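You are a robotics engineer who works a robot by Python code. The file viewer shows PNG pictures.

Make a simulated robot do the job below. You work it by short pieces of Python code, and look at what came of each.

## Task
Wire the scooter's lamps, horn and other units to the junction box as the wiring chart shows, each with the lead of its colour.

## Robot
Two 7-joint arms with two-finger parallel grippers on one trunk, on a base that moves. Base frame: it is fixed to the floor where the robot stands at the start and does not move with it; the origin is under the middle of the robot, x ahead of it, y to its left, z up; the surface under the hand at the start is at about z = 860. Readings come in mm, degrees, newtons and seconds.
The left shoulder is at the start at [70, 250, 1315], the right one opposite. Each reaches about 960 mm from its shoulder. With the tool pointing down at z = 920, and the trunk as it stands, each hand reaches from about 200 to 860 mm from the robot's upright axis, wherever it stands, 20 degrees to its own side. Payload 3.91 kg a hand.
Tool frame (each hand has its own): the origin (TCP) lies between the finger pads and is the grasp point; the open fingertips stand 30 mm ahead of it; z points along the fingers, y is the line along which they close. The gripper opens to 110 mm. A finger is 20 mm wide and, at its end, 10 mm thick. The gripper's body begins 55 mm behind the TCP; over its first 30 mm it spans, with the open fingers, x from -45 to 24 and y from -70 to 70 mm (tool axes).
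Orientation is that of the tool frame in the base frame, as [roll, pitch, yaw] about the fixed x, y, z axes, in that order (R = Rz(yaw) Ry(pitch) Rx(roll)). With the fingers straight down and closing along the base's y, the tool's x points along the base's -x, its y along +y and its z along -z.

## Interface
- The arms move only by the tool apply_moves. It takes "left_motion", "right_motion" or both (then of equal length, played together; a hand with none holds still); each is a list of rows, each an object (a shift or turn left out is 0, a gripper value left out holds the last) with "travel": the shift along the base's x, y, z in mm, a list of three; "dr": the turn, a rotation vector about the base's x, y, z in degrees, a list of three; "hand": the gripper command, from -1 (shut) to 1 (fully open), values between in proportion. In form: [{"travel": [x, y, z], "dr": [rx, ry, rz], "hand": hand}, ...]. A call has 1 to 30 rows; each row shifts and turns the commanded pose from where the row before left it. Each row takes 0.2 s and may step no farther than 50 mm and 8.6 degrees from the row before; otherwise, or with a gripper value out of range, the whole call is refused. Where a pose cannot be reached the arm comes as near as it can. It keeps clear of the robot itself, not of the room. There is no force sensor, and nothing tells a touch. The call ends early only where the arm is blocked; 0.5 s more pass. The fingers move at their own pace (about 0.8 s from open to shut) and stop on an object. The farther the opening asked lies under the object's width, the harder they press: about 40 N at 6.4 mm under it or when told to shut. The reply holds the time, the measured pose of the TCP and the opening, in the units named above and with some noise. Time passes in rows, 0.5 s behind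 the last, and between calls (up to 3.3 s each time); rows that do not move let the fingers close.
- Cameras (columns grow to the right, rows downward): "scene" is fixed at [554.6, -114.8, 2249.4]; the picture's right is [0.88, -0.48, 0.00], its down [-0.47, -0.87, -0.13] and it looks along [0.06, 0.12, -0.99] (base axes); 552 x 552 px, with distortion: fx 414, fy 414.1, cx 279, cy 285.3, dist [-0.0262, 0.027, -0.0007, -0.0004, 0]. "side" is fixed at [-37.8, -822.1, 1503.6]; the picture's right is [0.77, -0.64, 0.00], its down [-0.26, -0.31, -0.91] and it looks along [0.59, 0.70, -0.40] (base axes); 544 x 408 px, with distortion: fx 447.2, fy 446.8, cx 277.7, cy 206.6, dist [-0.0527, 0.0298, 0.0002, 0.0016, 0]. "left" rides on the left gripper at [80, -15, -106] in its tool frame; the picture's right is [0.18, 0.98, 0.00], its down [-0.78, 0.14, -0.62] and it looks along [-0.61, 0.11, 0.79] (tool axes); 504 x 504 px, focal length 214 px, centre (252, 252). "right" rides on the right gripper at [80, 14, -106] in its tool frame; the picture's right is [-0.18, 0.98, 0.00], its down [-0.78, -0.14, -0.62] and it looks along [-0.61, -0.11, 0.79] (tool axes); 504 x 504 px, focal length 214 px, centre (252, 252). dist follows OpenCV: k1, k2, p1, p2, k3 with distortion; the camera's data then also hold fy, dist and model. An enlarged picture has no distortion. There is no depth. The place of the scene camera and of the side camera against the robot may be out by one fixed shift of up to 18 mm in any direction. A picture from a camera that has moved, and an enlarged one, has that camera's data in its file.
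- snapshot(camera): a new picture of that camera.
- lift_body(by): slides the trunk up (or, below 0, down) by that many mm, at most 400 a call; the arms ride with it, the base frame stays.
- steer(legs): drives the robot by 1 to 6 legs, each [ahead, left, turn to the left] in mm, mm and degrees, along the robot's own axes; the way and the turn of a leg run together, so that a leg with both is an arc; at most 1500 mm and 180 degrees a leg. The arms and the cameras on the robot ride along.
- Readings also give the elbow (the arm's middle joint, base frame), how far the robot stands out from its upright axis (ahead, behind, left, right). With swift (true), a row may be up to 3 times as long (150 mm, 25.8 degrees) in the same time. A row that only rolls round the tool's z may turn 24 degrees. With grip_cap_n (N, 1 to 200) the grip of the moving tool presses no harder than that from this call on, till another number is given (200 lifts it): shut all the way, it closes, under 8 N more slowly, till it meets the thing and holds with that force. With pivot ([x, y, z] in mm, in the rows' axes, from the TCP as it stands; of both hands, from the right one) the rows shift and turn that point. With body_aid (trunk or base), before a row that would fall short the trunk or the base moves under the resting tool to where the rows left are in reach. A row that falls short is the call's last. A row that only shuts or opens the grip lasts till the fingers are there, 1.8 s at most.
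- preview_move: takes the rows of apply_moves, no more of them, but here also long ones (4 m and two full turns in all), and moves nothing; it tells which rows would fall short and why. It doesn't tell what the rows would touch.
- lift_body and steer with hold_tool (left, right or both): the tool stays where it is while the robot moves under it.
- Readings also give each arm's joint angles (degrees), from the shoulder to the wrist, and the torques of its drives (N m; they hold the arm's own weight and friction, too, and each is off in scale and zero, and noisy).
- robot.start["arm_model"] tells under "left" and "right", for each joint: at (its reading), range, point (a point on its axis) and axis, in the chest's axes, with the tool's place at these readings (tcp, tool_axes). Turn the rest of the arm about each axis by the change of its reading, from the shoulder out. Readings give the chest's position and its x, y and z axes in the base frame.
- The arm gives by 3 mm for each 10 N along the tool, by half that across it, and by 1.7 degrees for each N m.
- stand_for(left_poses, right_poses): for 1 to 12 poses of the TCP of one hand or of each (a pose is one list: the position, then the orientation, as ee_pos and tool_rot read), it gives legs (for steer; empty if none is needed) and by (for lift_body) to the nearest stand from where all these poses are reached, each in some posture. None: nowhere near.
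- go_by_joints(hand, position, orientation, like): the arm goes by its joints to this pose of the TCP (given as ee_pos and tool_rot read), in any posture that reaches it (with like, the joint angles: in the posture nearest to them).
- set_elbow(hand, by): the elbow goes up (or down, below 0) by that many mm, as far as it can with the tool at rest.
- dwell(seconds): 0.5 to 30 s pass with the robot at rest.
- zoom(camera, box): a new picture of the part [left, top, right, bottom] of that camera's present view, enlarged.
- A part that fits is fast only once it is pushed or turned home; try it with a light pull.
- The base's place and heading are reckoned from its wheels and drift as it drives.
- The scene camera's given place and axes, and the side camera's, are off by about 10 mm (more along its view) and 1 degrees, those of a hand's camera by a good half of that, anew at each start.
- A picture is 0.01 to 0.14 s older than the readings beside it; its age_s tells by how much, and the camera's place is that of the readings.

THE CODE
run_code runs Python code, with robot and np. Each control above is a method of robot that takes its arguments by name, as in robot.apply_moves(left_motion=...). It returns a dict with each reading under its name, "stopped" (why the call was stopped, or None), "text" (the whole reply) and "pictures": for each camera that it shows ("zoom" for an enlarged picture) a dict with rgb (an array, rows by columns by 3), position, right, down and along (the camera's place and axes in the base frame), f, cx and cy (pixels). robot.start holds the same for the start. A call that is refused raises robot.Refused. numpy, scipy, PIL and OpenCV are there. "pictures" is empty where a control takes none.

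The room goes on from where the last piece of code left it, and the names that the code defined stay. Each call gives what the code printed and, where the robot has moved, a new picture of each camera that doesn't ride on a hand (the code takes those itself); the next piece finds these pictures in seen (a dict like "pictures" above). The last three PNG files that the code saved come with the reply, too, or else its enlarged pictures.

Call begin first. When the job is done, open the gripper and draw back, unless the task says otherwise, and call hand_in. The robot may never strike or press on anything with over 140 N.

Request:
begin()

```text
The code runs in /workdir/runs/start0.
time: 0.0
left_ee_pos: [494.7, 81.2, 1357.5]
left_tool_rot: [180.0, 0.1, -180.0]
left_gripper_width: 110.0
left_joint angles: [102.9, 27.3, -69.5, 103.5, -71.6, 112.2, -98.0]
left_joint torques: [22.2, -0.69, 7.21, -3.85, 0.05, -0.11, 0.01]
left_elbow: [425.2, 417.3, 1399.4]
right_ee_pos: [466.2, -342.1, 1353.0]
right_tool_rot: [179.9, -0.1, 179.9]
right_gripper_width: 110.1
right_joint angles: [-13.9, 131.3, 28.8, 112.2, -49.5, 83.5, -144.4]
right_joint torques: [11.73, 11.54, 7.66, -6.25, 0.03, 0.07, 0.2]
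right_elbow: [154.1, -544.2, 1573.2]
trunk travel left (down, up): [-750.0, 190.0]
robot x, y, heading: [3.9, 1.1, 0.1]
stands out: [539.0, 290.0, 492.0, 633.0]
chest position: [4.7, -0.8, 1313.9]
chest axes: [[1.0, 0.0, -0.0034], [0.0, 1.0, 0.0008], [0.0034, -0.0008, 1.0]]
at 0 s; pictures: scene, side
```

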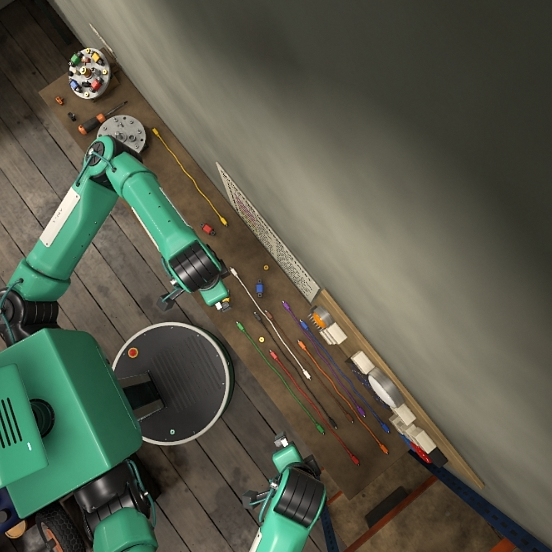

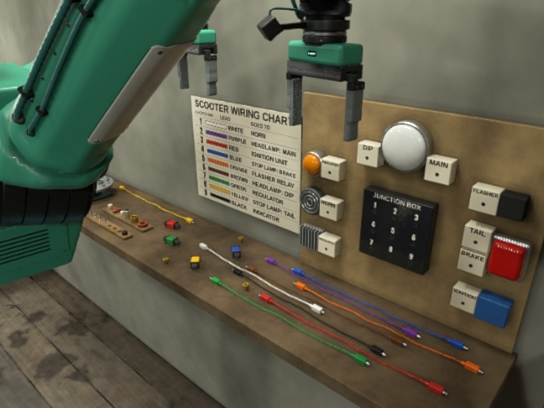

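```python
import numpy as np, cv2, time
from PIL import Image
print(robot.start.keys())
print(robot.start['arm_model'])
def save(p,name,scale=1):
    im=Image.fromarray(np.array(p['rgb'],dtype=np.uint8))
    if scale!=1: im=im.resize((int(im.width*scale),int(im.height*scale)),Image.LANCZOS)
    im.save(name)
z1=robot.zoom(camera='side',box=[180,85,330,235]); save(z1['pictures']['zoom'],'a.png')
z2=robot.zoom(camera='side',box=[295,100,544,349]); save(z2['pictures']['zoom'],'b.png')
z3=robot.zoom(camera='scene',box=[220,250,450,480]); save(z3['pictures']['zoom'],'c.png')
print(z1['text']); print({k:v for k,v in z1['pictures']['zoom'].items() if k!='rgb'}, z1['pictures']['zoom']['rgb'].shape)
```

```text
dict_keys(['stopped', 'text', 'time', 'left_ee_pos', 'left_tool_rot', 'left_gripper_width', 'left_joint angles', 'left_joint torques', 'left_elbow', 'right_ee_pos', 'right_tool_rot', 'right_gripper_width', 'right_joint angles', 'right_joint torques', 'right_elbow', 'trunk travel left (down, up)', 'robot x, y, heading', 'stands out', 'chest position', 'chest axes', 'pictures', 'arm_model'])
{'left': {'at': [102.86, 27.26, -69.5, 103.54, -71.62, 112.2, -97.98], 'range': [[-66.0, 170.0], [-23.0, 147.0], [-147.0, 147.0], [2.0, 144.0], [-164.0, 164.0], [-115.0, 115.0], [-172.0, 172.0]], 'point': [[65.6, 175.5, 0.4], [65.6, 251.1, 0.3], [169.5, 306.1, 24.4], [418.7, 417.7, 89.3], [452.1, 314.3, 140.2], [484.1, 83.7, 235.7], [484.4, 83.6, 180.7]], 'axis': [[0.0, -1.0, 0.0008], [-0.2258, 0.0008, 0.9742], [-0.8659, -0.4583, -0.2003], [0.3678, -0.312, -0.876], [-0.1268, 0.9164, -0.3797], [0.9902, 0.1396, 0.0062], [-0.0064, 0.0011, 1.0]], 'slides': [False, False, False, False, False, False, False], 'tcp': [485.3, 83.5, 45.7], 'tool_axes': [[-1.0, -0.0007, -0.0064], [-0.0007, 1.0, -0.0011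], [0.0064, -0.0011, -1.0]]}, 'right': {'at': [-13.86, 131.31, 28.84, 112.25, -49.46, 83.49, -144.36], 'range': [[-66.0, 170.0], [-23.0, 147.0], [-147.0, 147.0], [2.0, 144.0], [-164.0, 164.0], [-115.0, 115.0], [-172.0, 172.0]], 'point': [[65.6, -173.3, 0.7], [65.6, -248.9, 0.8], [84.3, -339.0, 77.8], [146.7, -542.8, 260.5], [252.3, -485.7, 260.5], [455.6, -340.1, 233.1], [455.9, -340.1, 178.1]], 'axis': [[0.0, -1.0, 0.0008], [-0.9717, 0.0002, 0.2362], [0.1559, -0.7507, 0.642], [-0.3133, 0.5788, 0.7529], [0.808, 0.579, -0.109], [-0.5828, 0.8126, -0.0039], [0.0058, -0.0006, -1.0]], 'slides': [False, False, False, False, False, False, False], 'tcp': [456.7, -340.2, 43.1], 'tool_axes': [[-1.0, -0.0001, -0.0058], [-0.0001, 1.0, -0.0006], [0.0058, -0.0006, -1.0]]}}
2.71 times; it has an f, cx and cy of its own
{'position': array([ -37.8, -822.1, 1503.6]), 'right': array([ 0.7671, -0.6416,  0.    ]), 'down': array([-0.2596, -0.3104, -0.9145]), 'along': array([ 0.5867,  0.7015, -0.4046]), 'f': 1212.4, 'cx': 334.2, 'cy': 332.1, 'age_s': 0.083} (410, 544, 3)
at 0 s; pictures: a.png, b.png, c.png
```

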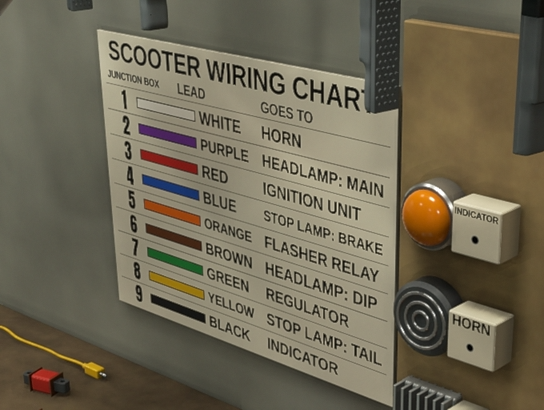

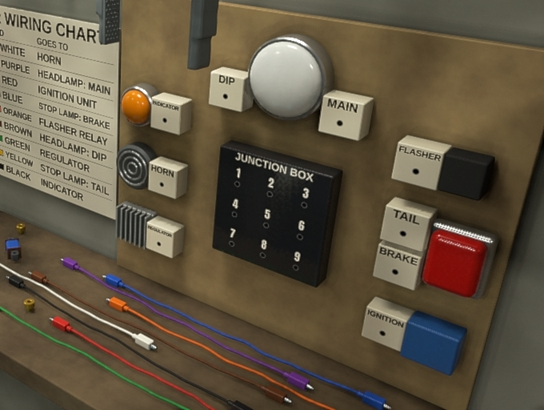

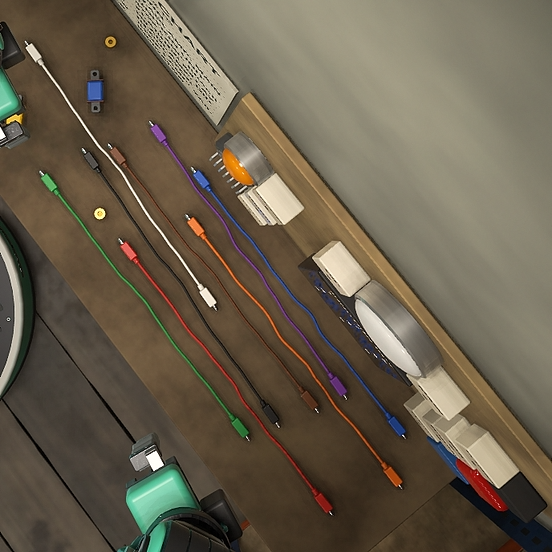

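```python
l=robot.snapshot(camera='left'); r=robot.snapshot(camera='right')
save(l['pictures']['left'],'a.png',2); save(r['pictures']['right'],'b.png',2)
print(l['text']); print({k:v for k,v in l['pictures']['left'].items() if k!='rgb'})
z=robot.zoom(camera='side',box=[330,300,420,390]); save(z['pictures']['zoom'],'c.png',2)
print({k:v for k,v in robot.start['pictures']['scene'].items() if k!='rgb'})
```

```text
taken
{'position': array([ 416.8,   68.9, 1461.6]), 'right': array([-0.1782,  0.984 ,  0.0017]), 'down': array([0.7762, 0.1395, 0.6149]), 'along': array([ 0.6048,  0.1109, -0.7886]), 'f': 213.5, 'cx': 252.0, 'cy': 252.0, 'age_s': 0.051}
{'position': array([ 554.6, -114.8, 2249.4]), 'right': array([ 0.8799, -0.4751,  0.    ]), 'down': array([-0.4709, -0.8722, -0.1327]), 'along': array([ 0.063 ,  0.1167, -0.9912]), 'f': 414.0, 'cx': 279.0, 'cy': 285.3, 'fy': 414.1, 'dist': array([-0.0262,  0.027 , -0.0007, -0.0004,  0.    ]), 'model': 'radial', 'age_s': 0.062}
at 0 s; pictures: a.png, b.png, c.png
```

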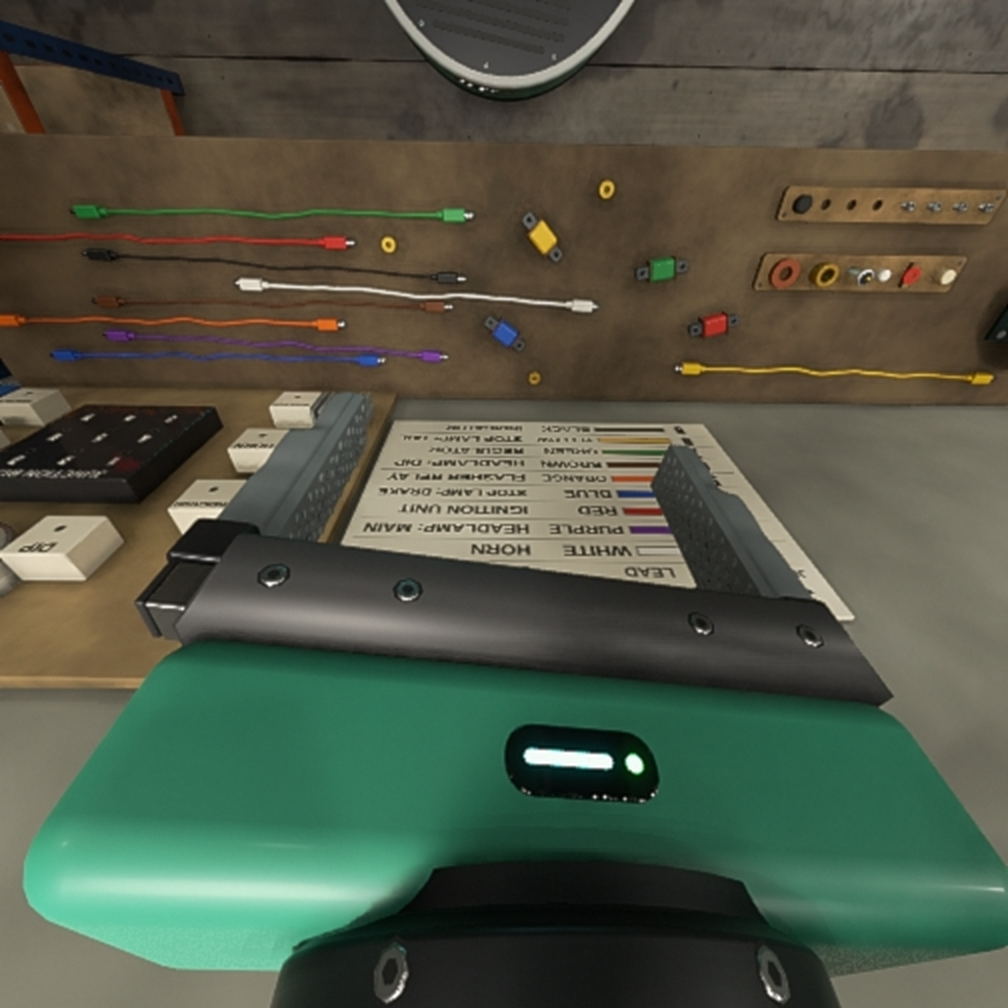

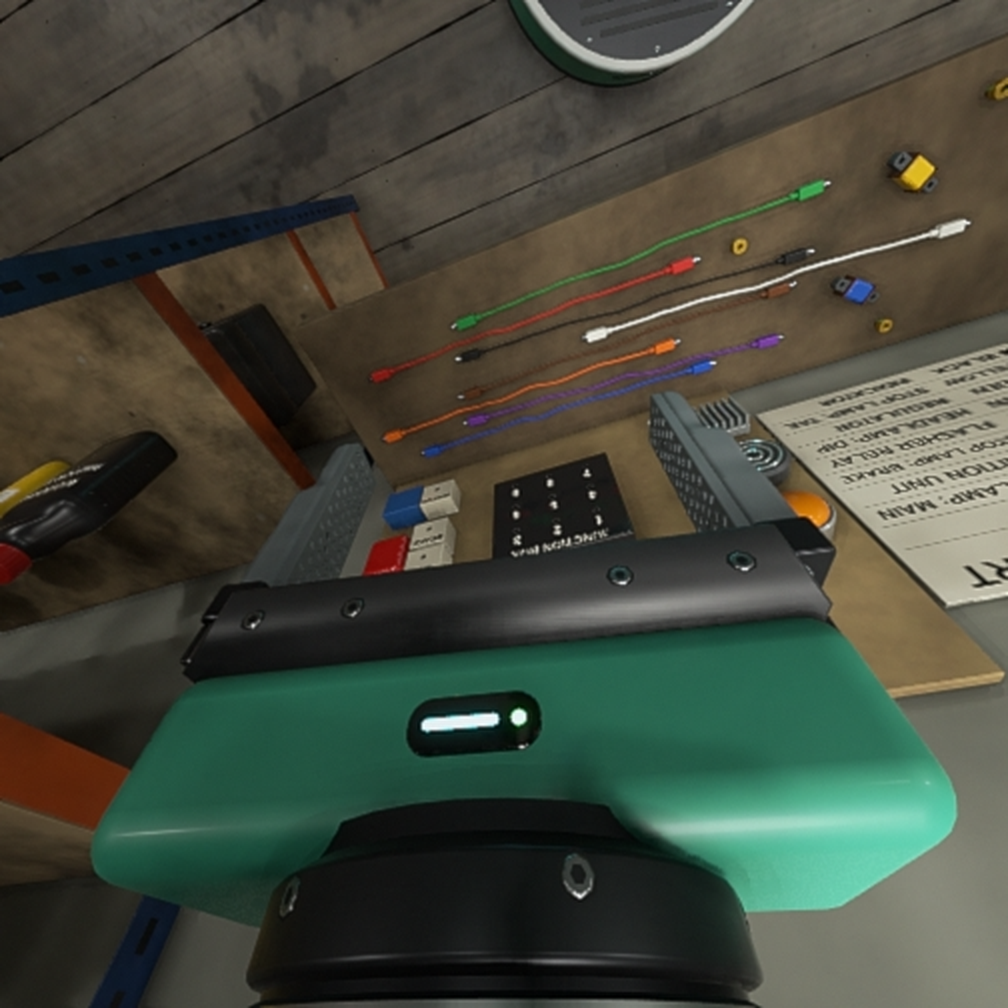

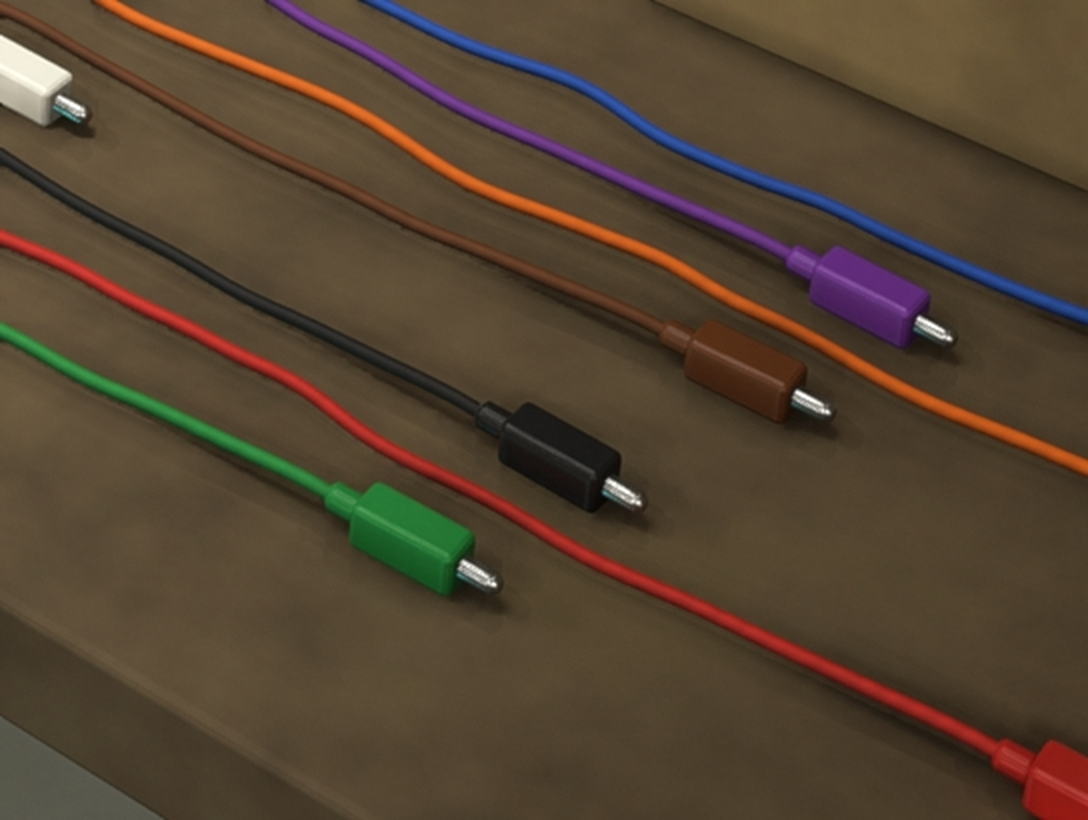

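```python
from scipy.spatial.transform import Rotation as Rot
from scipy.optimize import least_squares
np.set_printoptions(precision=2,suppress=True,linewidth=160)
def camR(p): return np.array([p['right'],p['down'],p['along']],float).T
def ray(p,u,v):
    x=(u-p['cx'])/p['f']; y=(v-p['cy'])/p.get('fy',p['f'])
    if p.get('dist') is not None:
        x,y=cv2.undistortPoints(np.array([[[x,y]]],float),np.eye(3),np.array(p['dist'],float))[0,0]
    d=camR(p)@np.array([x,y,1.]); return np.array(p['position'],float), d/np.linalg.norm(d)
def proj(p,X):
    X=np.atleast_2d(X); c=(X-np.array(p['position']))@camR(p)
    x=c[:,0]/c[:,2]; y=c[:,1]/c[:,2]
    if p.get('dist') is not None:
        k1,k2,p1,p2,k3=p['dist']; r2=x*x+y*y; k=1+k1*r2+k2*r2*r2
        x,y=x*k+2*p1*x*y+p2*(r2+2*x*x), y*k+p1*(r2+2*y*y)+2*p2*x*y
    return np.stack([x*p['f']+p['cx'],y*p.get('fy',p['f'])+p['cy']],1).squeeze()
def onz(p,u,v,z):
    o,d=ray(p,u,v); return o+d*(z-o[2])/d[2]
def onplane(p,u,v,P0,n):
    o,d=ray(p,u,v); return o+d*((P0-o)@n)/(d@n)
def tri(obs):
    A=np.zeros((3,3)); b=np.zeros(3); rs=[ray(*o) for o in obs]
    for o,d in rs:
        M=np.eye(3)-np.outer(d,d); A+=M; b+=M@o
    X=np.linalg.solve(A,b)
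    return X,np.array([np.linalg.norm(np.cross(X-o,d)) for o,d in rs])
S=robot.start['pictures']['scene']; D=robot.start['pictures']['side']; L0=l['pictures']['left']; R0=r['pictures']['right']
Z2=z2['pictures']['zoom']; Z3=z3['pictures']['zoom']
print('green L',tri([(L0,455/2,215/2),(R0,810/2,190/2),(Z3,49,183),(D,216,280)]))
print('green R',tri([(L0,87/2,211/2),(R0,465/2,323/2),(Z3,240,428),(D,361,360)]))
print('white L',tri([(L0,582/2,306/2),(R0,952/2,229/2),(Z3,34,53),(D,204,246)]))
print('blue R',tri([(L0,65/2,355/2),(R0,432/2,451/2),(Z3,396,426),(D,456,344)]))
print('red R',tri([(R0,380/2,376/2),(Z3,323,503),(D,436,388)]))
print('yel R',tri([(L0,690/2,369/2),(S,224,222),(D,188,220)]))
print('yel L',tri([(L0,982/2,378/2),(S,155,132),(D,122,187)]))
print('DIP',tri([(L0,60/2,528/2),(Z2,226,95)]))
print('IGN',tri([(R0,437/2,490/2),(Z2,383,333)]))
print('REG',tri([(L0,297/2,403/2),(Z2,161,243)]))
print('JB bottom corners',tri([(L0,215/2,407/2),(R0,607/2,455/2),(Z2,212,249)]),tri([(L0,80/2,406/2),(R0,496/2,484/2),(Z2,318,286)]))
for n_,uv in dict(edge1=(350,497),edge2=(40,92),edge3=(405,455)).items(): print(n_,onz(S,*uv,860))
```

```text
green L (array([462.38,   5.87, 872.85]), array([16.2 ,  3.64, 19.49,  9.68]))
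green R (array([ 535.66, -410.18,  862.47]), array([ 9.97,  1.17, 17.95, 10.2 ]))
white L (array([528.94, 174.87, 878.51]), array([16.6 ,  4.91, 17.23,  7.52]))
blue R (array([ 722.52, -508.71,  862.22]), array([ 9.79,  3.88, 17.32,  9.62]))
red R (array([ 581.76, -549.28,  871.28]), array([ 5.53, 14.55,  9.74]))
yel R (array([574.35, 340.4 , 892.22]), array([14.51, 17.41, 10.23]))
yel L (array([512.74, 727.45, 905.61]), array([9.83, 9.19, 8.47]))
DIP (array([ 700.3 , -237.51, 1209.13]), array([3.51, 3.51]))
IGN (array([ 730.74, -491.26,  957.3 ]), array([0.43, 0.43]))
REG (array([ 690.92, -147.03,  953.56]), array([1.64, 1.64]))
JB bottom corners (array([ 702.92, -241.27,  975.71]), array([3.32, 6.85, 4.72])) (array([ 726.03, -398.22,  979.34]), array([3.89, 5.96, 2.9 ]))
edge1 [ 518.68 -658.    860.  ]
edge2 [ 215.68 1083.41  860.  ]
edge3 [ 738.27 -630.88  860.  ]
at 0 s; pictures: none, as the robot has not moved
```

```python
AM=robot.start['arm_model']
def fk(h,q,all_=False):
    m=AM[h]; R=np.eye(3); t=np.zeros(3); pts=[]
    for i in range(7):
        a=np.array(m['axis'][i],float); a/=np.linalg.norm(a); p=np.array(m['point'][i],float)
        pts.append(R@p+t)
        Ri=Rot.from_rotvec(a*np.radians(q[i]-m['at'][i])).as_matrix()
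        t=R@(p-Ri@p)+t; R=R@Ri
    P=R@np.array(m['tcp'])+t; Rt=R@np.array(m['tool_axes']).T
    return (P,Rt,np.array(pts)) if all_ else (P,Rt)
def ik(h,P,R,q0,w0=0.0):
    rg=np.array(AM[h]['range'],float); mid=rg.mean(1); half=(rg[:,1]-rg[:,0])/2
    def f(q):
        p,r=fk(h,q)
        return np.r_[p-P,Rot.from_matrix(r@R.T).as_rotvec()*300, 3*((q-mid)/half)**3, w0*(q-q0)]
    s=least_squares(f,np.clip(q0,rg[:,0]+1,rg[:,1]-1),bounds=(rg[:,0],rg[:,1]),max_nfev=80)
    e=np.linalg.norm(s.fun[:6]); marg=np.min(np.minimum(s.x-rg[:,0],rg[:,1]-s.x))
    return s.x,e,marg
def toolR(yaw,tilt,camup=False,roll=0):
    # pin direction = yaw; tilt from vertical toward the pin
    R=Rot.from_euler('z',yaw,degrees=True)*Rot.from_euler('x',roll,degrees=True)*Rot.from_euler('y',-tilt,degrees=True)
    B=np.diag([1.,-1,-1]) if camup else np.diag([-1.,1,-1])
    return R.as_matrix()@B
rng=np.random.default_rng(0)
def best(h,P,R,n=5):
    rg=np.array(AM[h]['range'],float); out=[]
    for k in range(n):
        q0=rg.mean(1)+rng.uniform(-.3,.3,7)*(rg[:,1]-rg[:,0])
        q,e,m=ik(h,P,R,q0)
        if e<2: out.append((m,q))
    out.sort(key=lambda a:-a[0]); return out
t0=time.time()
ch=np.array([0,0,1314.])
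for cu in (False,True):
  for h in ('right',):
    for nm,P,yaw in [('Rplug',[520,-150,885],-90),('Lplug',[520,250,885],90),('Lplug2',[520,100,885],90),('ins low',[615,0,990],0),('ins hi',[615,80,1230],0),('ins R',[615,-170,990],0),('ins L',[615,170,990],0)]:
        o=best(h,np.array(P)-ch,toolR(yaw,40,cu))
        print(cu,h,nm,[(round(m),q.round(0),fk(h,q,True)[2][3].round(0)+ch) for m,q in o[:1]])
print(time.time()-t0)
```

```text
False right Rplug [(4, array([ 13., -18., -14.,  88., 124., 111., -89.]), array([ 171., -123.,  950.]))]
False right Lplug [(21, array([ 52.,  -2., -81.,  70.,  68., -49., -27.]), array([ 381., -213., 1071.]))]
False right Lplug2 [(40, array([ 45.,  17., -73.,  88.,  68., -54., -32.]), array([ 347., -349., 1048.]))]
False right ins low [(32, array([ 65.,  19., -88., 100.,  26., -83.,  84.]), array([ 415., -362., 1156.]))]
False right ins hi [(31, array([106.,   8., -98.,  97.,  65., -82.,  92.]), array([ 450., -285., 1421.]))]
False right ins R [(33, array([ 42.,  37., -58., 111.,  21., -80.,  59.]), array([ 294., -477., 1078.]))]
False right ins L [(18, array([ 67.,  -5., -90.,  78.,  27., -84.,  86.]), array([ 431., -194., 1160.]))]
True right Rplug [(18, array([  79.,   14., -120.,   89.,   73.,  -97.,   -8.]), array([ 450., -329., 1234.]))]
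True right Lplug [(21, array([  58.,   -2.,  -90.,   70., -106.,   43.,  -24.]), array([ 403., -216., 1102.]))]
True right Lplug2 [(42, array([  54.,   19.,  -85.,   88., -106.,   45.,  -29.]), array([ 379., -359., 1091.]))]
True right ins low [(35, array([ 71.,  19., -95., 100.,  30., -80., -91.]), array([ 429., -361., 1189.]))]
True right ins hi [(30, array([ 110.,    7., -103.,   97., -112.,   77.,   94.]), array([ 442., -280., 1447.]))]
True right ins R [(14, array([  72.,   43.,  -96.,  111., -150.,   69.,   83.]), array([ 358., -505., 1218.]))]
True right ins L [(18, array([ 70.,  -5., -94.,  78.,  31., -82., -91.]), array([ 438., -194., 1179.]))]
9.517334461212158
at 0 s; pictures: none, as the robot has not moved
```

```python
yaw0=np.radians(9.9); nb=np.array([np.cos(yaw0),np.sin(yaw0),0]); tb=np.array([-np.sin(yaw0),np.cos(yaw0),0])
def nt(P): return np.array([P@nb,P@tb,P[2]])
print('rack foot',nt(onz(R0,355/2,205/2,0)),nt(onz(L0,178/2,85/2,0)))
for uv in [(0,280),(150,250)]:
    o,d=ray(R0,uv[0]/2,uv[1]/2); print([nt(o+d*s) for s in (400,600,800)])
for uv in [(350,497),(40,92),(405,455)]: print(nt(onz(S,*uv,860)))
print('bench corner R0',nt(onz(R0,300/2,325/2,860)),nt(onz(R0,385/2,480/2,860)))
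z=robot.zoom(camera='scene',box=[250,380,552,552]); save(z['pictures']['zoom'],'a.png',1.5)
z=robot.zoom(camera='scene',box=[0,330,280,552]); save(z['pictures']['zoom'],'b.png',1.5)
```

```text
rack foot [ 250.64 -808.54    0.  ] [ 260.75 -803.24    0.  ]
[array([ 271.06, -679.47, 1188.76]), array([ 244.32, -823.49, 1052.58]), array([ 217.58, -967.51,  916.41])]
[array([ 282.75, -623.09, 1137.7 ]), array([ 261.86, -738.93,  976.01]), array([ 240.96, -854.76,  814.31])]
[ 397.82 -737.38  860.  ]
[ 398.74 1030.2   860.  ]
[ 618.81 -748.41  860.  ]
bench corner R0 [ 383.06 -704.71  860.  ] [ 645.14 -725.46  860.  ]
at 0 s; pictures: a.png, b.png
```

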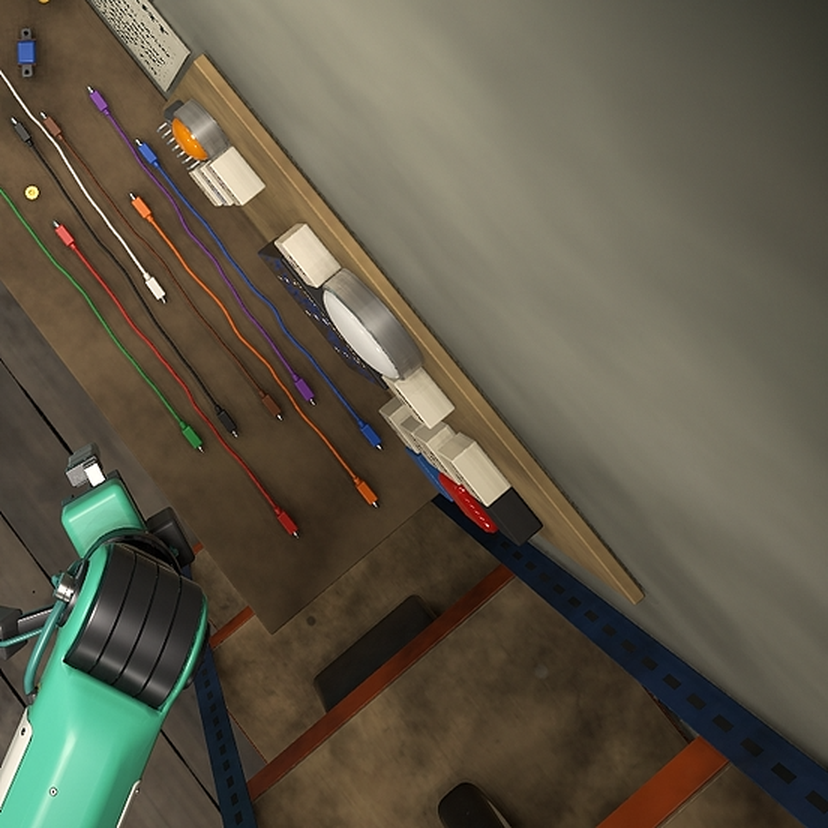

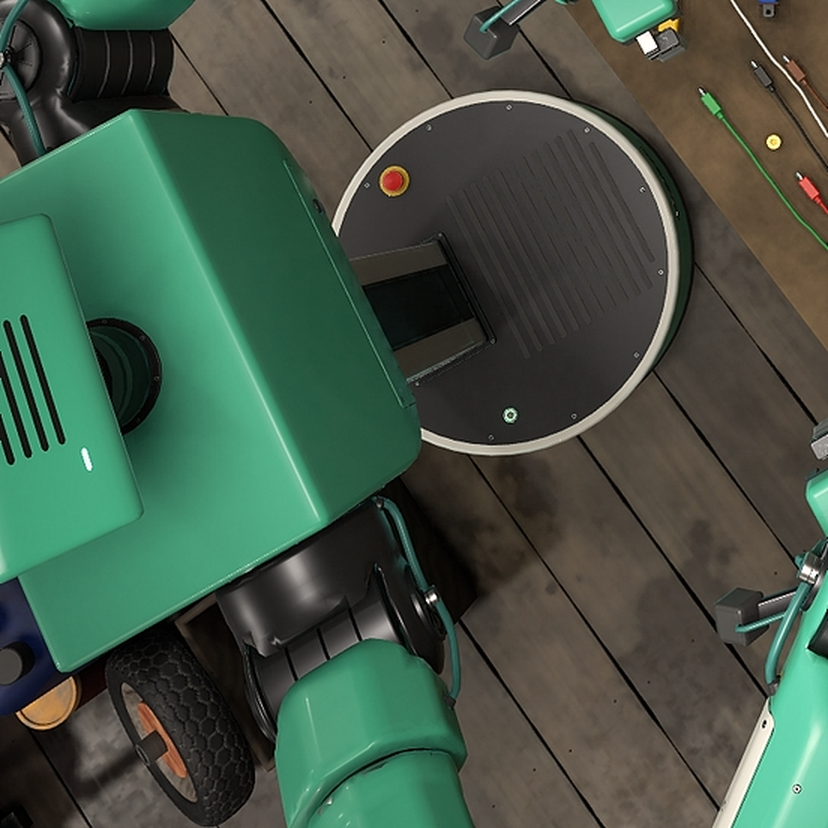

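```python
def W(n,t,z): return nb*n+tb*t+np.array([0,0,z])
Y0=9.9
ch=np.array([4.,0,1314.])
t0=time.time()
for th in (50,):
  for nm,P,yaw in [('Rplug g',W(460,-495,885),-90),('Rplug far',W(560,-640,885),-90),('Rplug w',W(540,-330,885),-90),('Lplug',W(460,-73,885),90),('Lplug2',W(560,-250,885),90),('ins low',W(600,-437,1010),0),('ins hi',W(600,-500,1230),0),('ins R',W(600,-609,980),0),('ins L',W(600,-265,980),0)]:
        o=best('right',P-ch,toolR(yaw+Y0,th,True),n=8)
        print(nm)
        seen_=[]
        for m,q in o:
            if any(np.abs(q-s).max()<10 for s in seen_): continue
            seen_.append(q); print('   ',round(m),q.round(0),nt(fk('right',q,True)[2][3]+ch).round(0))
print(time.time()-t0)
```

```text
Rplug g
    22 [   9.    3.   -0.   97.  -46.  -93. -108.] [ 104. -290.  923.]
    19 [  9.  -4.   7.  97. 127.  88.  67.] [ 115. -244.  924.]
    16 [  71.   46. -112.   97. -140.   99.  147.] [ 248. -574. 1212.]
    15 [  68.   47. -108.   97.   37. -100.  -35.] [ 240. -576. 1201.]
Rplug far
    32 [  28.   15.   -1.   68.  -34.  -83. -105.] [ 204. -395.  984.]
    29 [ 58.  45. -83.  68.  27. -86. -63.] [ 229. -565. 1159.]
    25 [  71.   44. -108.   68. -139.   80.  126.] [ 261. -565. 1214.]
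    21 [ 32.  -2.  26.  68. 122.  70.  62.] [ 249. -294.  985.]
Rplug w
    15 [  77.   19. -120.   83.   57. -100.  -25.] [ 372. -436. 1221.]
    14 [  77.   20. -119.   83. -123.  101.  155.] [ 370. -437. 1218.]
    12 [  18.   -7.  -15.   83.  -53. -103.  -96.] [ 177. -227.  945.]
Lplug
    46 [ 29.  28. -56.  98.  80. -60. 123.] [ 180. -461. 1007.]
    46 [ 43.  33. -75.  98. -90.  47. -56.] [ 226. -499. 1066.]
Lplug2
    54 [ 49.  39. -71.  76. -66.  61. -85.] [ 232. -533. 1111.]
    45 [ 40.  35. -54.  76. 102. -70.  98.] [ 212. -509. 1065.]
    3 [  89.  -19.  144.   76.   96.   84. -161.] [ 422. -205. 1294.]
ins low
    39 [  66.   62.  -87.  105.   30.  -40. -119.] [ 153. -628. 1232.]
    19 [ 20.  -4.  19. 105.  14. -79. 152.] [ 183. -266.  947.]
    17 [  35.   55.  -46.  105. -147.   50.   38.] [ 120. -596. 1123.]
ins hi
    38 [  80.   69.  -72.  106. -116.   55.   33.] [ 119. -646. 1293.]
    27 [  90.   70.  -84.  106.   66.  -52. -145.] [ 116. -647. 1316.]
    8 [  47.   -1.   27.  106.    7. -107.  149.] [ 328. -313. 1058.]
    7 [ 131.  -16.  137.  106.  115.   54. -110.] [ 339. -216. 1561.]
    0 [ 67. -23.  56. 106. 157. 103. -63.] [ 394. -178. 1179.]
ins R
    46 [  43.   65.  -57.   85. -118.   28.   14.] [  95. -631. 1188.]
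    31 [  82.   67. -112.   85.   56.  -13. -141.] [ 133. -642. 1284.]
    29 [ 29.   6.  36.  85.  23. -78. 134.] [ 224. -347.  978.]
    18 [  91.   -5.  125.   85.  141.   67. -117.] [ 423. -306. 1313.]
ins L
    35 [  59.   44.  -84.  109.   16.  -60. -107.] [ 238. -560. 1160.]
    4 [ 11. -12.  -1. 109.  -2. -71. 168.] [ 132. -192.  934.]
    0 [  62.   44.  -88.  109. -164.   59.   76.] [ 244. -561. 1172.]
10.313039064407349
at 0 s; pictures: none, as the robot has not moved
```

```python
ST={}
def upd(r):
    if 'right_ee_pos' in r: ST.update({k:v for k,v in r.items() if k not in('pictures',)})
    return r
upd(robot.start)
def pose(h,r=None):
    r=r or ST
    return np.array(r[h+'_ee_pos'],float), Rot.from_euler('xyz',r[h+'_tool_rot'],degrees=True).as_matrix()
def eul(R): return [float(x) for x in Rot.from_matrix(R).as_euler('xyz',degrees=True)]
def gcmd(w): return float(np.clip(w/55.-1,-1,1))
def mkrows(P0,R0,P1,R1,step=30,astep=6,hand=None):
    d=P1-P0; rv=np.degrees(Rot.from_matrix(R1@R0.T).as_rotvec())
    n=max(1,int(np.ceil(max(np.linalg.norm(d)/step,np.linalg.norm(rv)/astep))))
    rows=[{'travel':[float(x) for x in d/n],'dr':[float(x) for x in rv/n]} for i in range(n)]
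    if hand is not None: rows[0]['hand']=hand
    return rows
def play(h,rows,**kw):
    for i in range(0,len(rows),30):
        r=upd(robot.apply_moves(**{h+'_motion':rows[i:i+30]},**kw))
        if r['stopped']: print('STOPPED',r['stopped']); return r
    return r
def state(h):
    P,R=pose(h); print(h,'nt',nt(P).round(1),'rot',np.array(ST[h+'_tool_rot']),'w',ST[h+'_gripper_width'],'q',np.array(ST[h+'_joint angles']).round(0),'elb',nt(np.array(ST[h+'_elbow'])).round(0),'chest',ST['chest position'])
def gj(h,P,R,like=None):
    kw={} if like is None else {'like':[float(x) for x in like]}
    r=upd(robot.go_by_joints(hand=h,position=[float(x) for x in P],orientation=eul(R),**kw))
    if r['stopped']: print('STOPPED',r['stopped'])
    return r
P1=W(450,-437,1200); R1=toolR(Y0,85,True)
P0,R0_=pose('right')
rows=mkrows(P0,R0_,P1,R1,40,8); print(len(rows))
print(robot.preview_move(right_motion=rows)['text'])
for m,q in best('right',P1-ch,R1,10): print(round(m),q.round(0),nt(fk('right',q,True)[2][3]+ch).round(0))
```

```text
22
every row is in reach
6 [   0.   17.   21.  138. -141.   58.   -8.] [  28. -382.  934.]
6 [-20.  84.   2. 138. -18. -38. -84.] [ -37. -650. 1271.]
6 [ 20.  90. -41. 138. -24. -41. -75.] [ -25. -654. 1309.]
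6 [ 20.  90. -41. 138. -24. -41. -75.] [ -25. -654. 1309.]
6 [ 20.  90. -41. 138. -24. -41. -75.] [ -25. -654. 1309.]
6 [ 20.  90. -41. 138. -24. -41. -75.] [ -25. -654. 1309.]
6 [ 20.  90. -41. 138. -24. -41. -75.] [ -25. -654. 1309.]
6 [ 20.  90. -41. 138. -24. -41. -75.] [ -25. -654. 1309.]
6 [ 20.  90. -41. 138. -24. -41. -75.] [ -25. -654. 1309.]
6 [ 20.  90. -41. 138. -24. -41. -75.] [ -25. -654. 1309.]
at 0 s; pictures: scene, side
```

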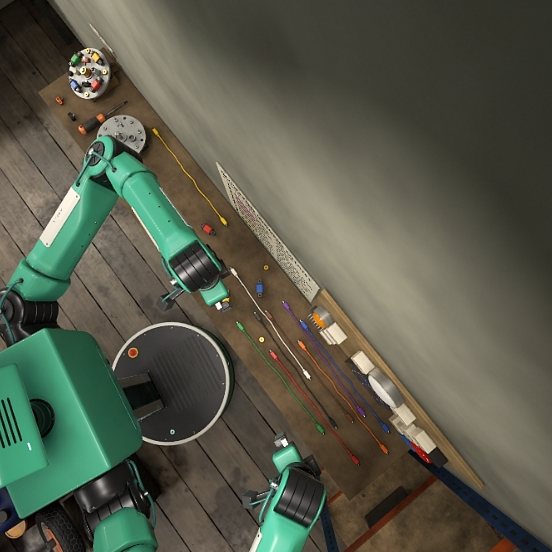

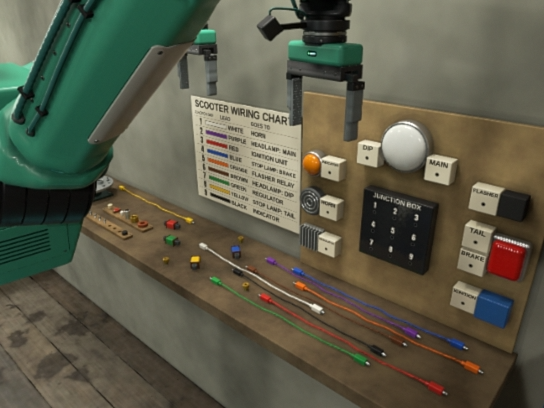

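```python
r=play('right',[{'dr':[0,0,-170/22]}]*22); state('right')
def move(h,P,R,step=30,astep=6,hand=None,prev=False):
    P0,R0=pose(h); rows=mkrows(P0,R0,np.array(P,float),R,step,astep,hand)
    if prev:
        t=robot.preview_move(**{h+'_motion':rows[:30]})['text']
        if 'every row' not in t: print('PREVIEW',t); return None
    r=play(h,rows); P2,R2=pose(h)
    e=np.linalg.norm(P2-P); a=np.degrees(Rot.from_matrix(R2@R.T).magnitude())
    if e>2 or a>1: print('err',nt(P2-P).round(1),round(a,2))
    return r
move('right',W(500,-437,1200),toolR(Y0,75,True),prev=True); state('right')
print(ST['text'])
p=robot.snapshot(camera='right'); save(p['pictures']['right'],'a.png',2); print(p.keys())
```

```text
right nt [ 399.3 -416.9 1354.8] rot [-179.7    0.1   10.2] w 110.1 q [-11. 134.  24. 112. -46.  81.  23.] elb [  49. -548. 1592.] chest [4.7, -0.6, 1313.9]
PREVIEW right hand would fall short: row 13 (row 13: joint 1, 5 at its end (1 is at the shoulder); short by 12.0 mm and 5.0 degrees; another posture of the arm reaches the last pose; with body_aid the robot looks for a place from which the rows are in reach)
right nt [ 399.3 -416.9 1354.8] rot [-179.7    0.1   10.2] w 110.1 q [-11. 134.  24. 112. -46.  81.  23.] elb [  49. -548. 1592.] chest [4.7, -0.6, 1313.9]
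time: 5.7
left_ee_pos: [494.4, 81.2, 1357.7]
left_tool_rot: [179.9, 0.0, -180.0]
left_gripper_width: 110.0
left_joint angles: [102.9, 27.2, -69.5, 103.5, -71.5, 112.3, -97.9]
left_joint torques: [21.72, -0.67, 7.21, -3.94, 0.1, -0.14, 0.05]
left_elbow: [425.7, 415.4, 1403.6]
right_ee_pos: [465.0, -342.0, 1354.8]
right_tool_rot: [-179.7, 0.1, 10.2]
right_gripper_width: 110.1
right_joint angles: [-11.4, 134.5, 24.5, 112.3, -46.5, 80.7, 22.9]
right_joint torques: [12.56, 10.9, 7.05, -6.3, -0.02, 0.02, 0.17]
right_elbow: [142.5, -531.0, 1592.1]
right joints allow a turn about the tool's z of: [160.0, -210.0]
trunk travel left (down, up): [-750.0, 190.0]
robot x, y, heading: [3.9, 1.1, 0.1]
stands out: [573.0, 290.0, 492.0, 618.0]
chest position: [4.7, -0.6, 1313.9]
chest axes: [[1.0, 0.0, -0.0033], [0.0, 1.0, 0.0007], [0.0033, -0.0007, 1.0]]
dict_keys(['stopped', 'text', 'taken', 'pictures'])
at 6 s; pictures: scene, side, a.png
```

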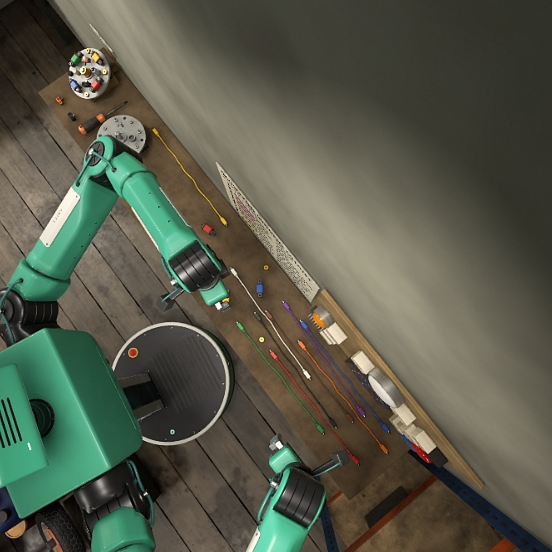

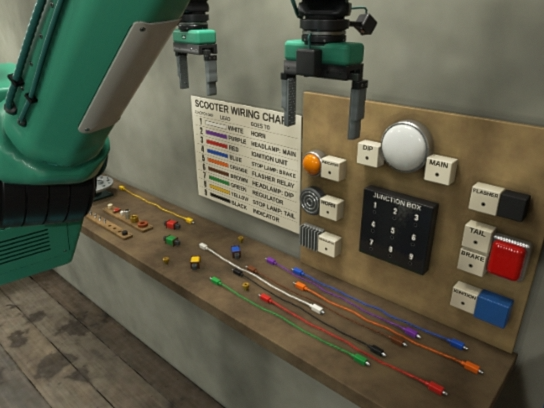

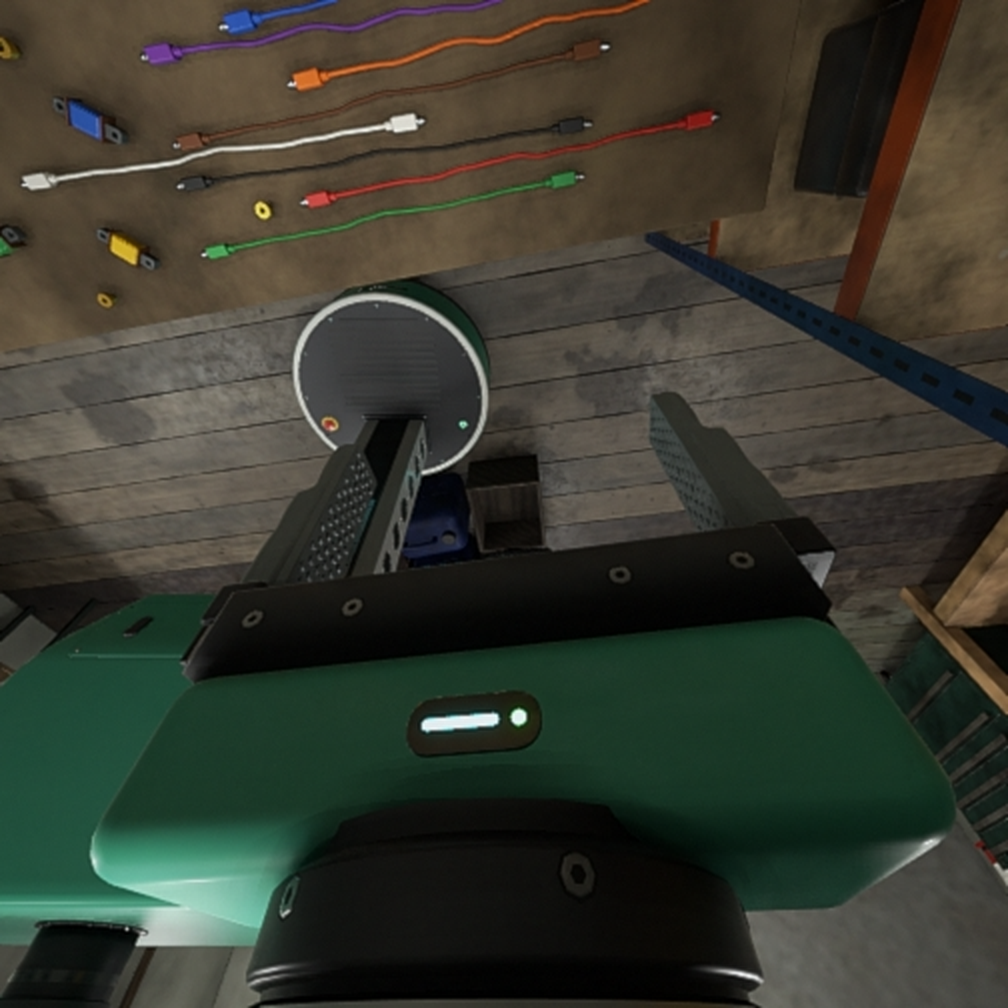

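```python
def chest():
    return np.array(ST['chest position']), np.array(ST['chest axes']).T
def ikw(h,P,R,q0,w0=0.05):
    c,A=chest(); return ik(h,A.T@(P-c),A.T@R,np.array(q0,float),w0)
def fkw(h,q):
    c,A=chest(); P,R,pts=fk(h,q,True); return A@P+c,A@R,pts@A.T+c
def jpath(h,q1):
    q0=np.array(ST[h+'_joint angles'])
    for s in np.linspace(0,1,7):
        P,R,pts=fkw(h,q0+(q1-q0)*s); print(round(s,2),'tcp',nt(P).round(0),'cam',nt(P+R@[90,0,-115]).round(0),'elb',nt(pts[3]).round(0))
P1=W(480,-437,1200); R1=toolR(Y0,45,True)
q,e,m=ikw('right',P1,R1,[65,65,-70,115,-120,45,40],0.2); print(q,e,m); jpath('right',q)
```

```text
[  71.13   78.9   -65.83  129.27 -119.77   62.67   45.62] 0.3042856027955875 14.72944273617182
0.0 tcp [ 395. -414. 1356.] cam [ 485. -414. 1471.] elb [  52. -546. 1591.]
0.17 tcp [ 369. -504. 1341.] cam [ 439. -514. 1468.] elb [ -20. -580. 1548.]
0.33 tcp [ 351. -560. 1303.] cam [ 403. -575. 1438.] elb [ -64. -608. 1486.]
0.5 tcp [ 356. -578. 1255.] cam [ 393. -595. 1396.] elb [ -77. -631. 1417.]
0.67 tcp [ 387. -559. 1215.] cam [ 408. -574. 1359.] elb [ -58. -647. 1355.]
0.83 tcp [ 434. -510. 1196.] cam [ 437. -518. 1342.] elb [ -12. -656. 1310.]
1.0 tcp [ 480. -437. 1200.] cam [ 462. -437. 1345.] elb [  51. -657. 1291.]
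at 6 s; pictures: none, as the robot has not moved
```

```python
gj('right',P1,R1,q); state('right')
move('right',W(520,-437,1150),toolR(Y0,80,True),prev=True); state('right')
p=robot.snapshot(camera='right')['pictures']['right']; save(p,'a.png',2)
P,R=pose('right'); print(R.T@(p['position']-P), R.T@camR(p))
```

```text
right nt [ 480.2 -438.5 1199.4] rot [-179.6  -44.6    9.6] w 110.1 q [  69.   79.  -63.  130. -119.   64.   46.] elb [  51. -657. 1288.] chest [4.0, -1.6, 1310.2]
right nt [ 520.5 -436.2 1149.5] rot [179.  -80.4  10.9] w 110.1 q [   4.   24.    9.  128. -149.   51.    0.] elb [  39. -427.  953.] chest [4.7, -0.3, 1313.3]
[  80.27   16.4  -106.21] [[-0.18 -0.78 -0.61]
 [ 0.98 -0.14 -0.11]
 [ 0.   -0.62  0.79]]
at 13 s; pictures: scene, side, a.png
```

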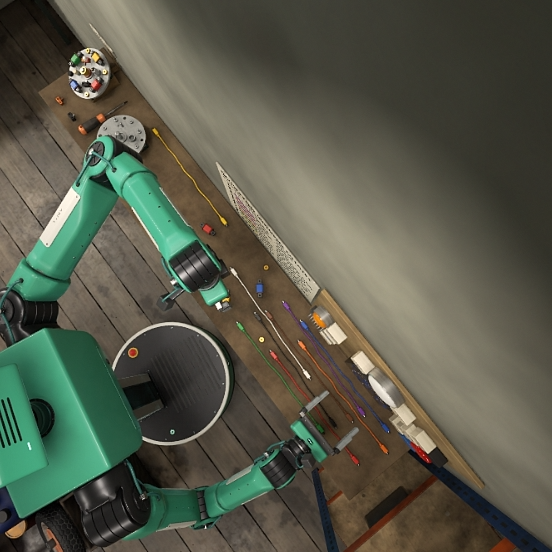

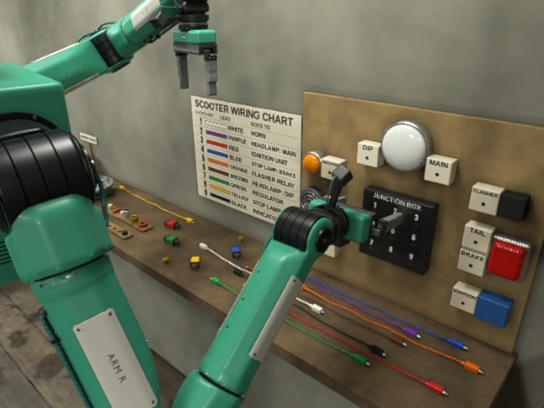

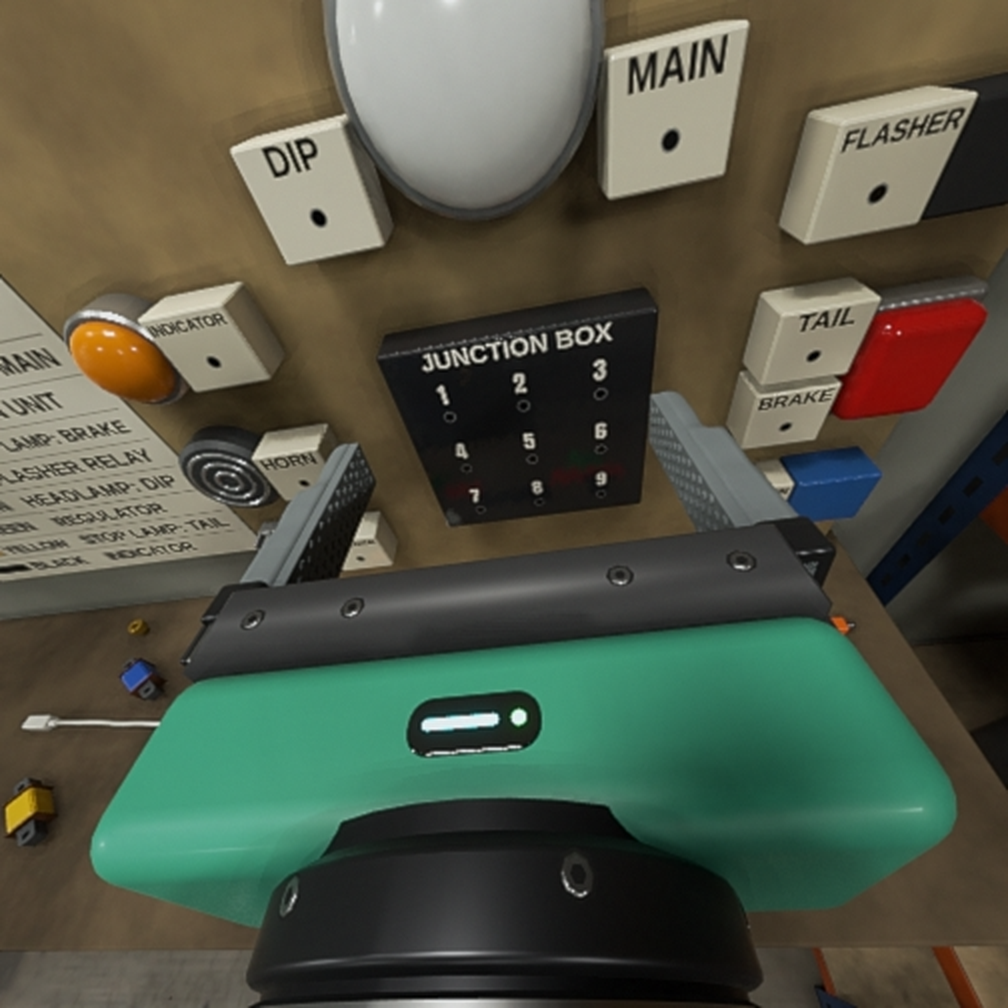

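```python
for i in range(4):
    upd(robot.dwell(seconds=0.5)); P,R=pose('right')
    p=robot.snapshot(camera='right')['pictures']['right']
    print(P,ST['right_tool_rot'],p['position'],p['along']*100,R.T@(p['position']-P),ST['time'])
def zoomat(cam,u,v,half=42):
    w,hh={'left':(504,504),'right':(504,504),'scene':(552,552),'side':(544,408)}[cam]
    hv=half*hh/w
    u=min(max(u,half),w-half); v=min(max(v,hv),hh-hv)
    return robot.zoom(camera=cam,box=[int(round(u-half)),int(round(v-hv)),int(round(u+half)),int(round(v+hv))])['pictures']['zoom']
z=zoomat('right',265,225,60); save(z,'a.png',2); print({k:v for k,v in z.items() if k!='rgb'},z['rgb'].shape)
z=zoomat('right',335,65,42); save(z,'b.png',1.5); print({k:v for k,v in z.items() if k!='rgb'},z['rgb'].shape)
```

```text
[ 587.5 -340.  1149.5] [179.3, -80.2, 10.7] [ 500.4 -371.6 1246.5] [ 64.68  22.39 -72.91] [  80.02   16.18 -106.44] 13.9
[ 587.6 -339.9 1149.5] [179.4, -80.4, 10.7] [ 500.5 -371.5 1246.6] [ 64.67  22.41 -72.91] [  80.49   15.99 -106.2 ] 14.4
[ 587.6 -339.9 1149.5] [179.4, -80.4, 10.7] [ 500.5 -371.5 1246.6] [ 64.66  22.4  -72.92] [  80.49   15.99 -106.2 ] 14.9
[ 587.6 -339.9 1149.5] [179.2, -80.2, 10.7] [ 500.5 -371.6 1246.6] [ 64.66  22.4  -72.92] [  80.11   16.47 -106.44] 15.4
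{'position': array([ 500.5, -371.6, 1246.6]), 'right': array([ 0.14, -0.97, -0.17]), 'down': array([-0.75,  0.01, -0.66]), 'along': array([ 0.65,  0.22, -0.73]), 'f': 896.9, 'cx': 197.4, 'cy': 365.4, 'age_s': 0.03} (504, 504, 3)
{'position': array([ 500.5, -371.6, 1246.6]), 'right': array([ 0.14, -0.97, -0.17]), 'down': array([-0.75,  0.01, -0.66]), 'along': array([ 0.65,  0.22, -0.73]), 'f': 1281.3, 'cx': -246.0, 'cy': 1374.0, 'age_s': 0.03} (504, 504, 3)
at 15 s; pictures: scene, side, a.png, b.png
```

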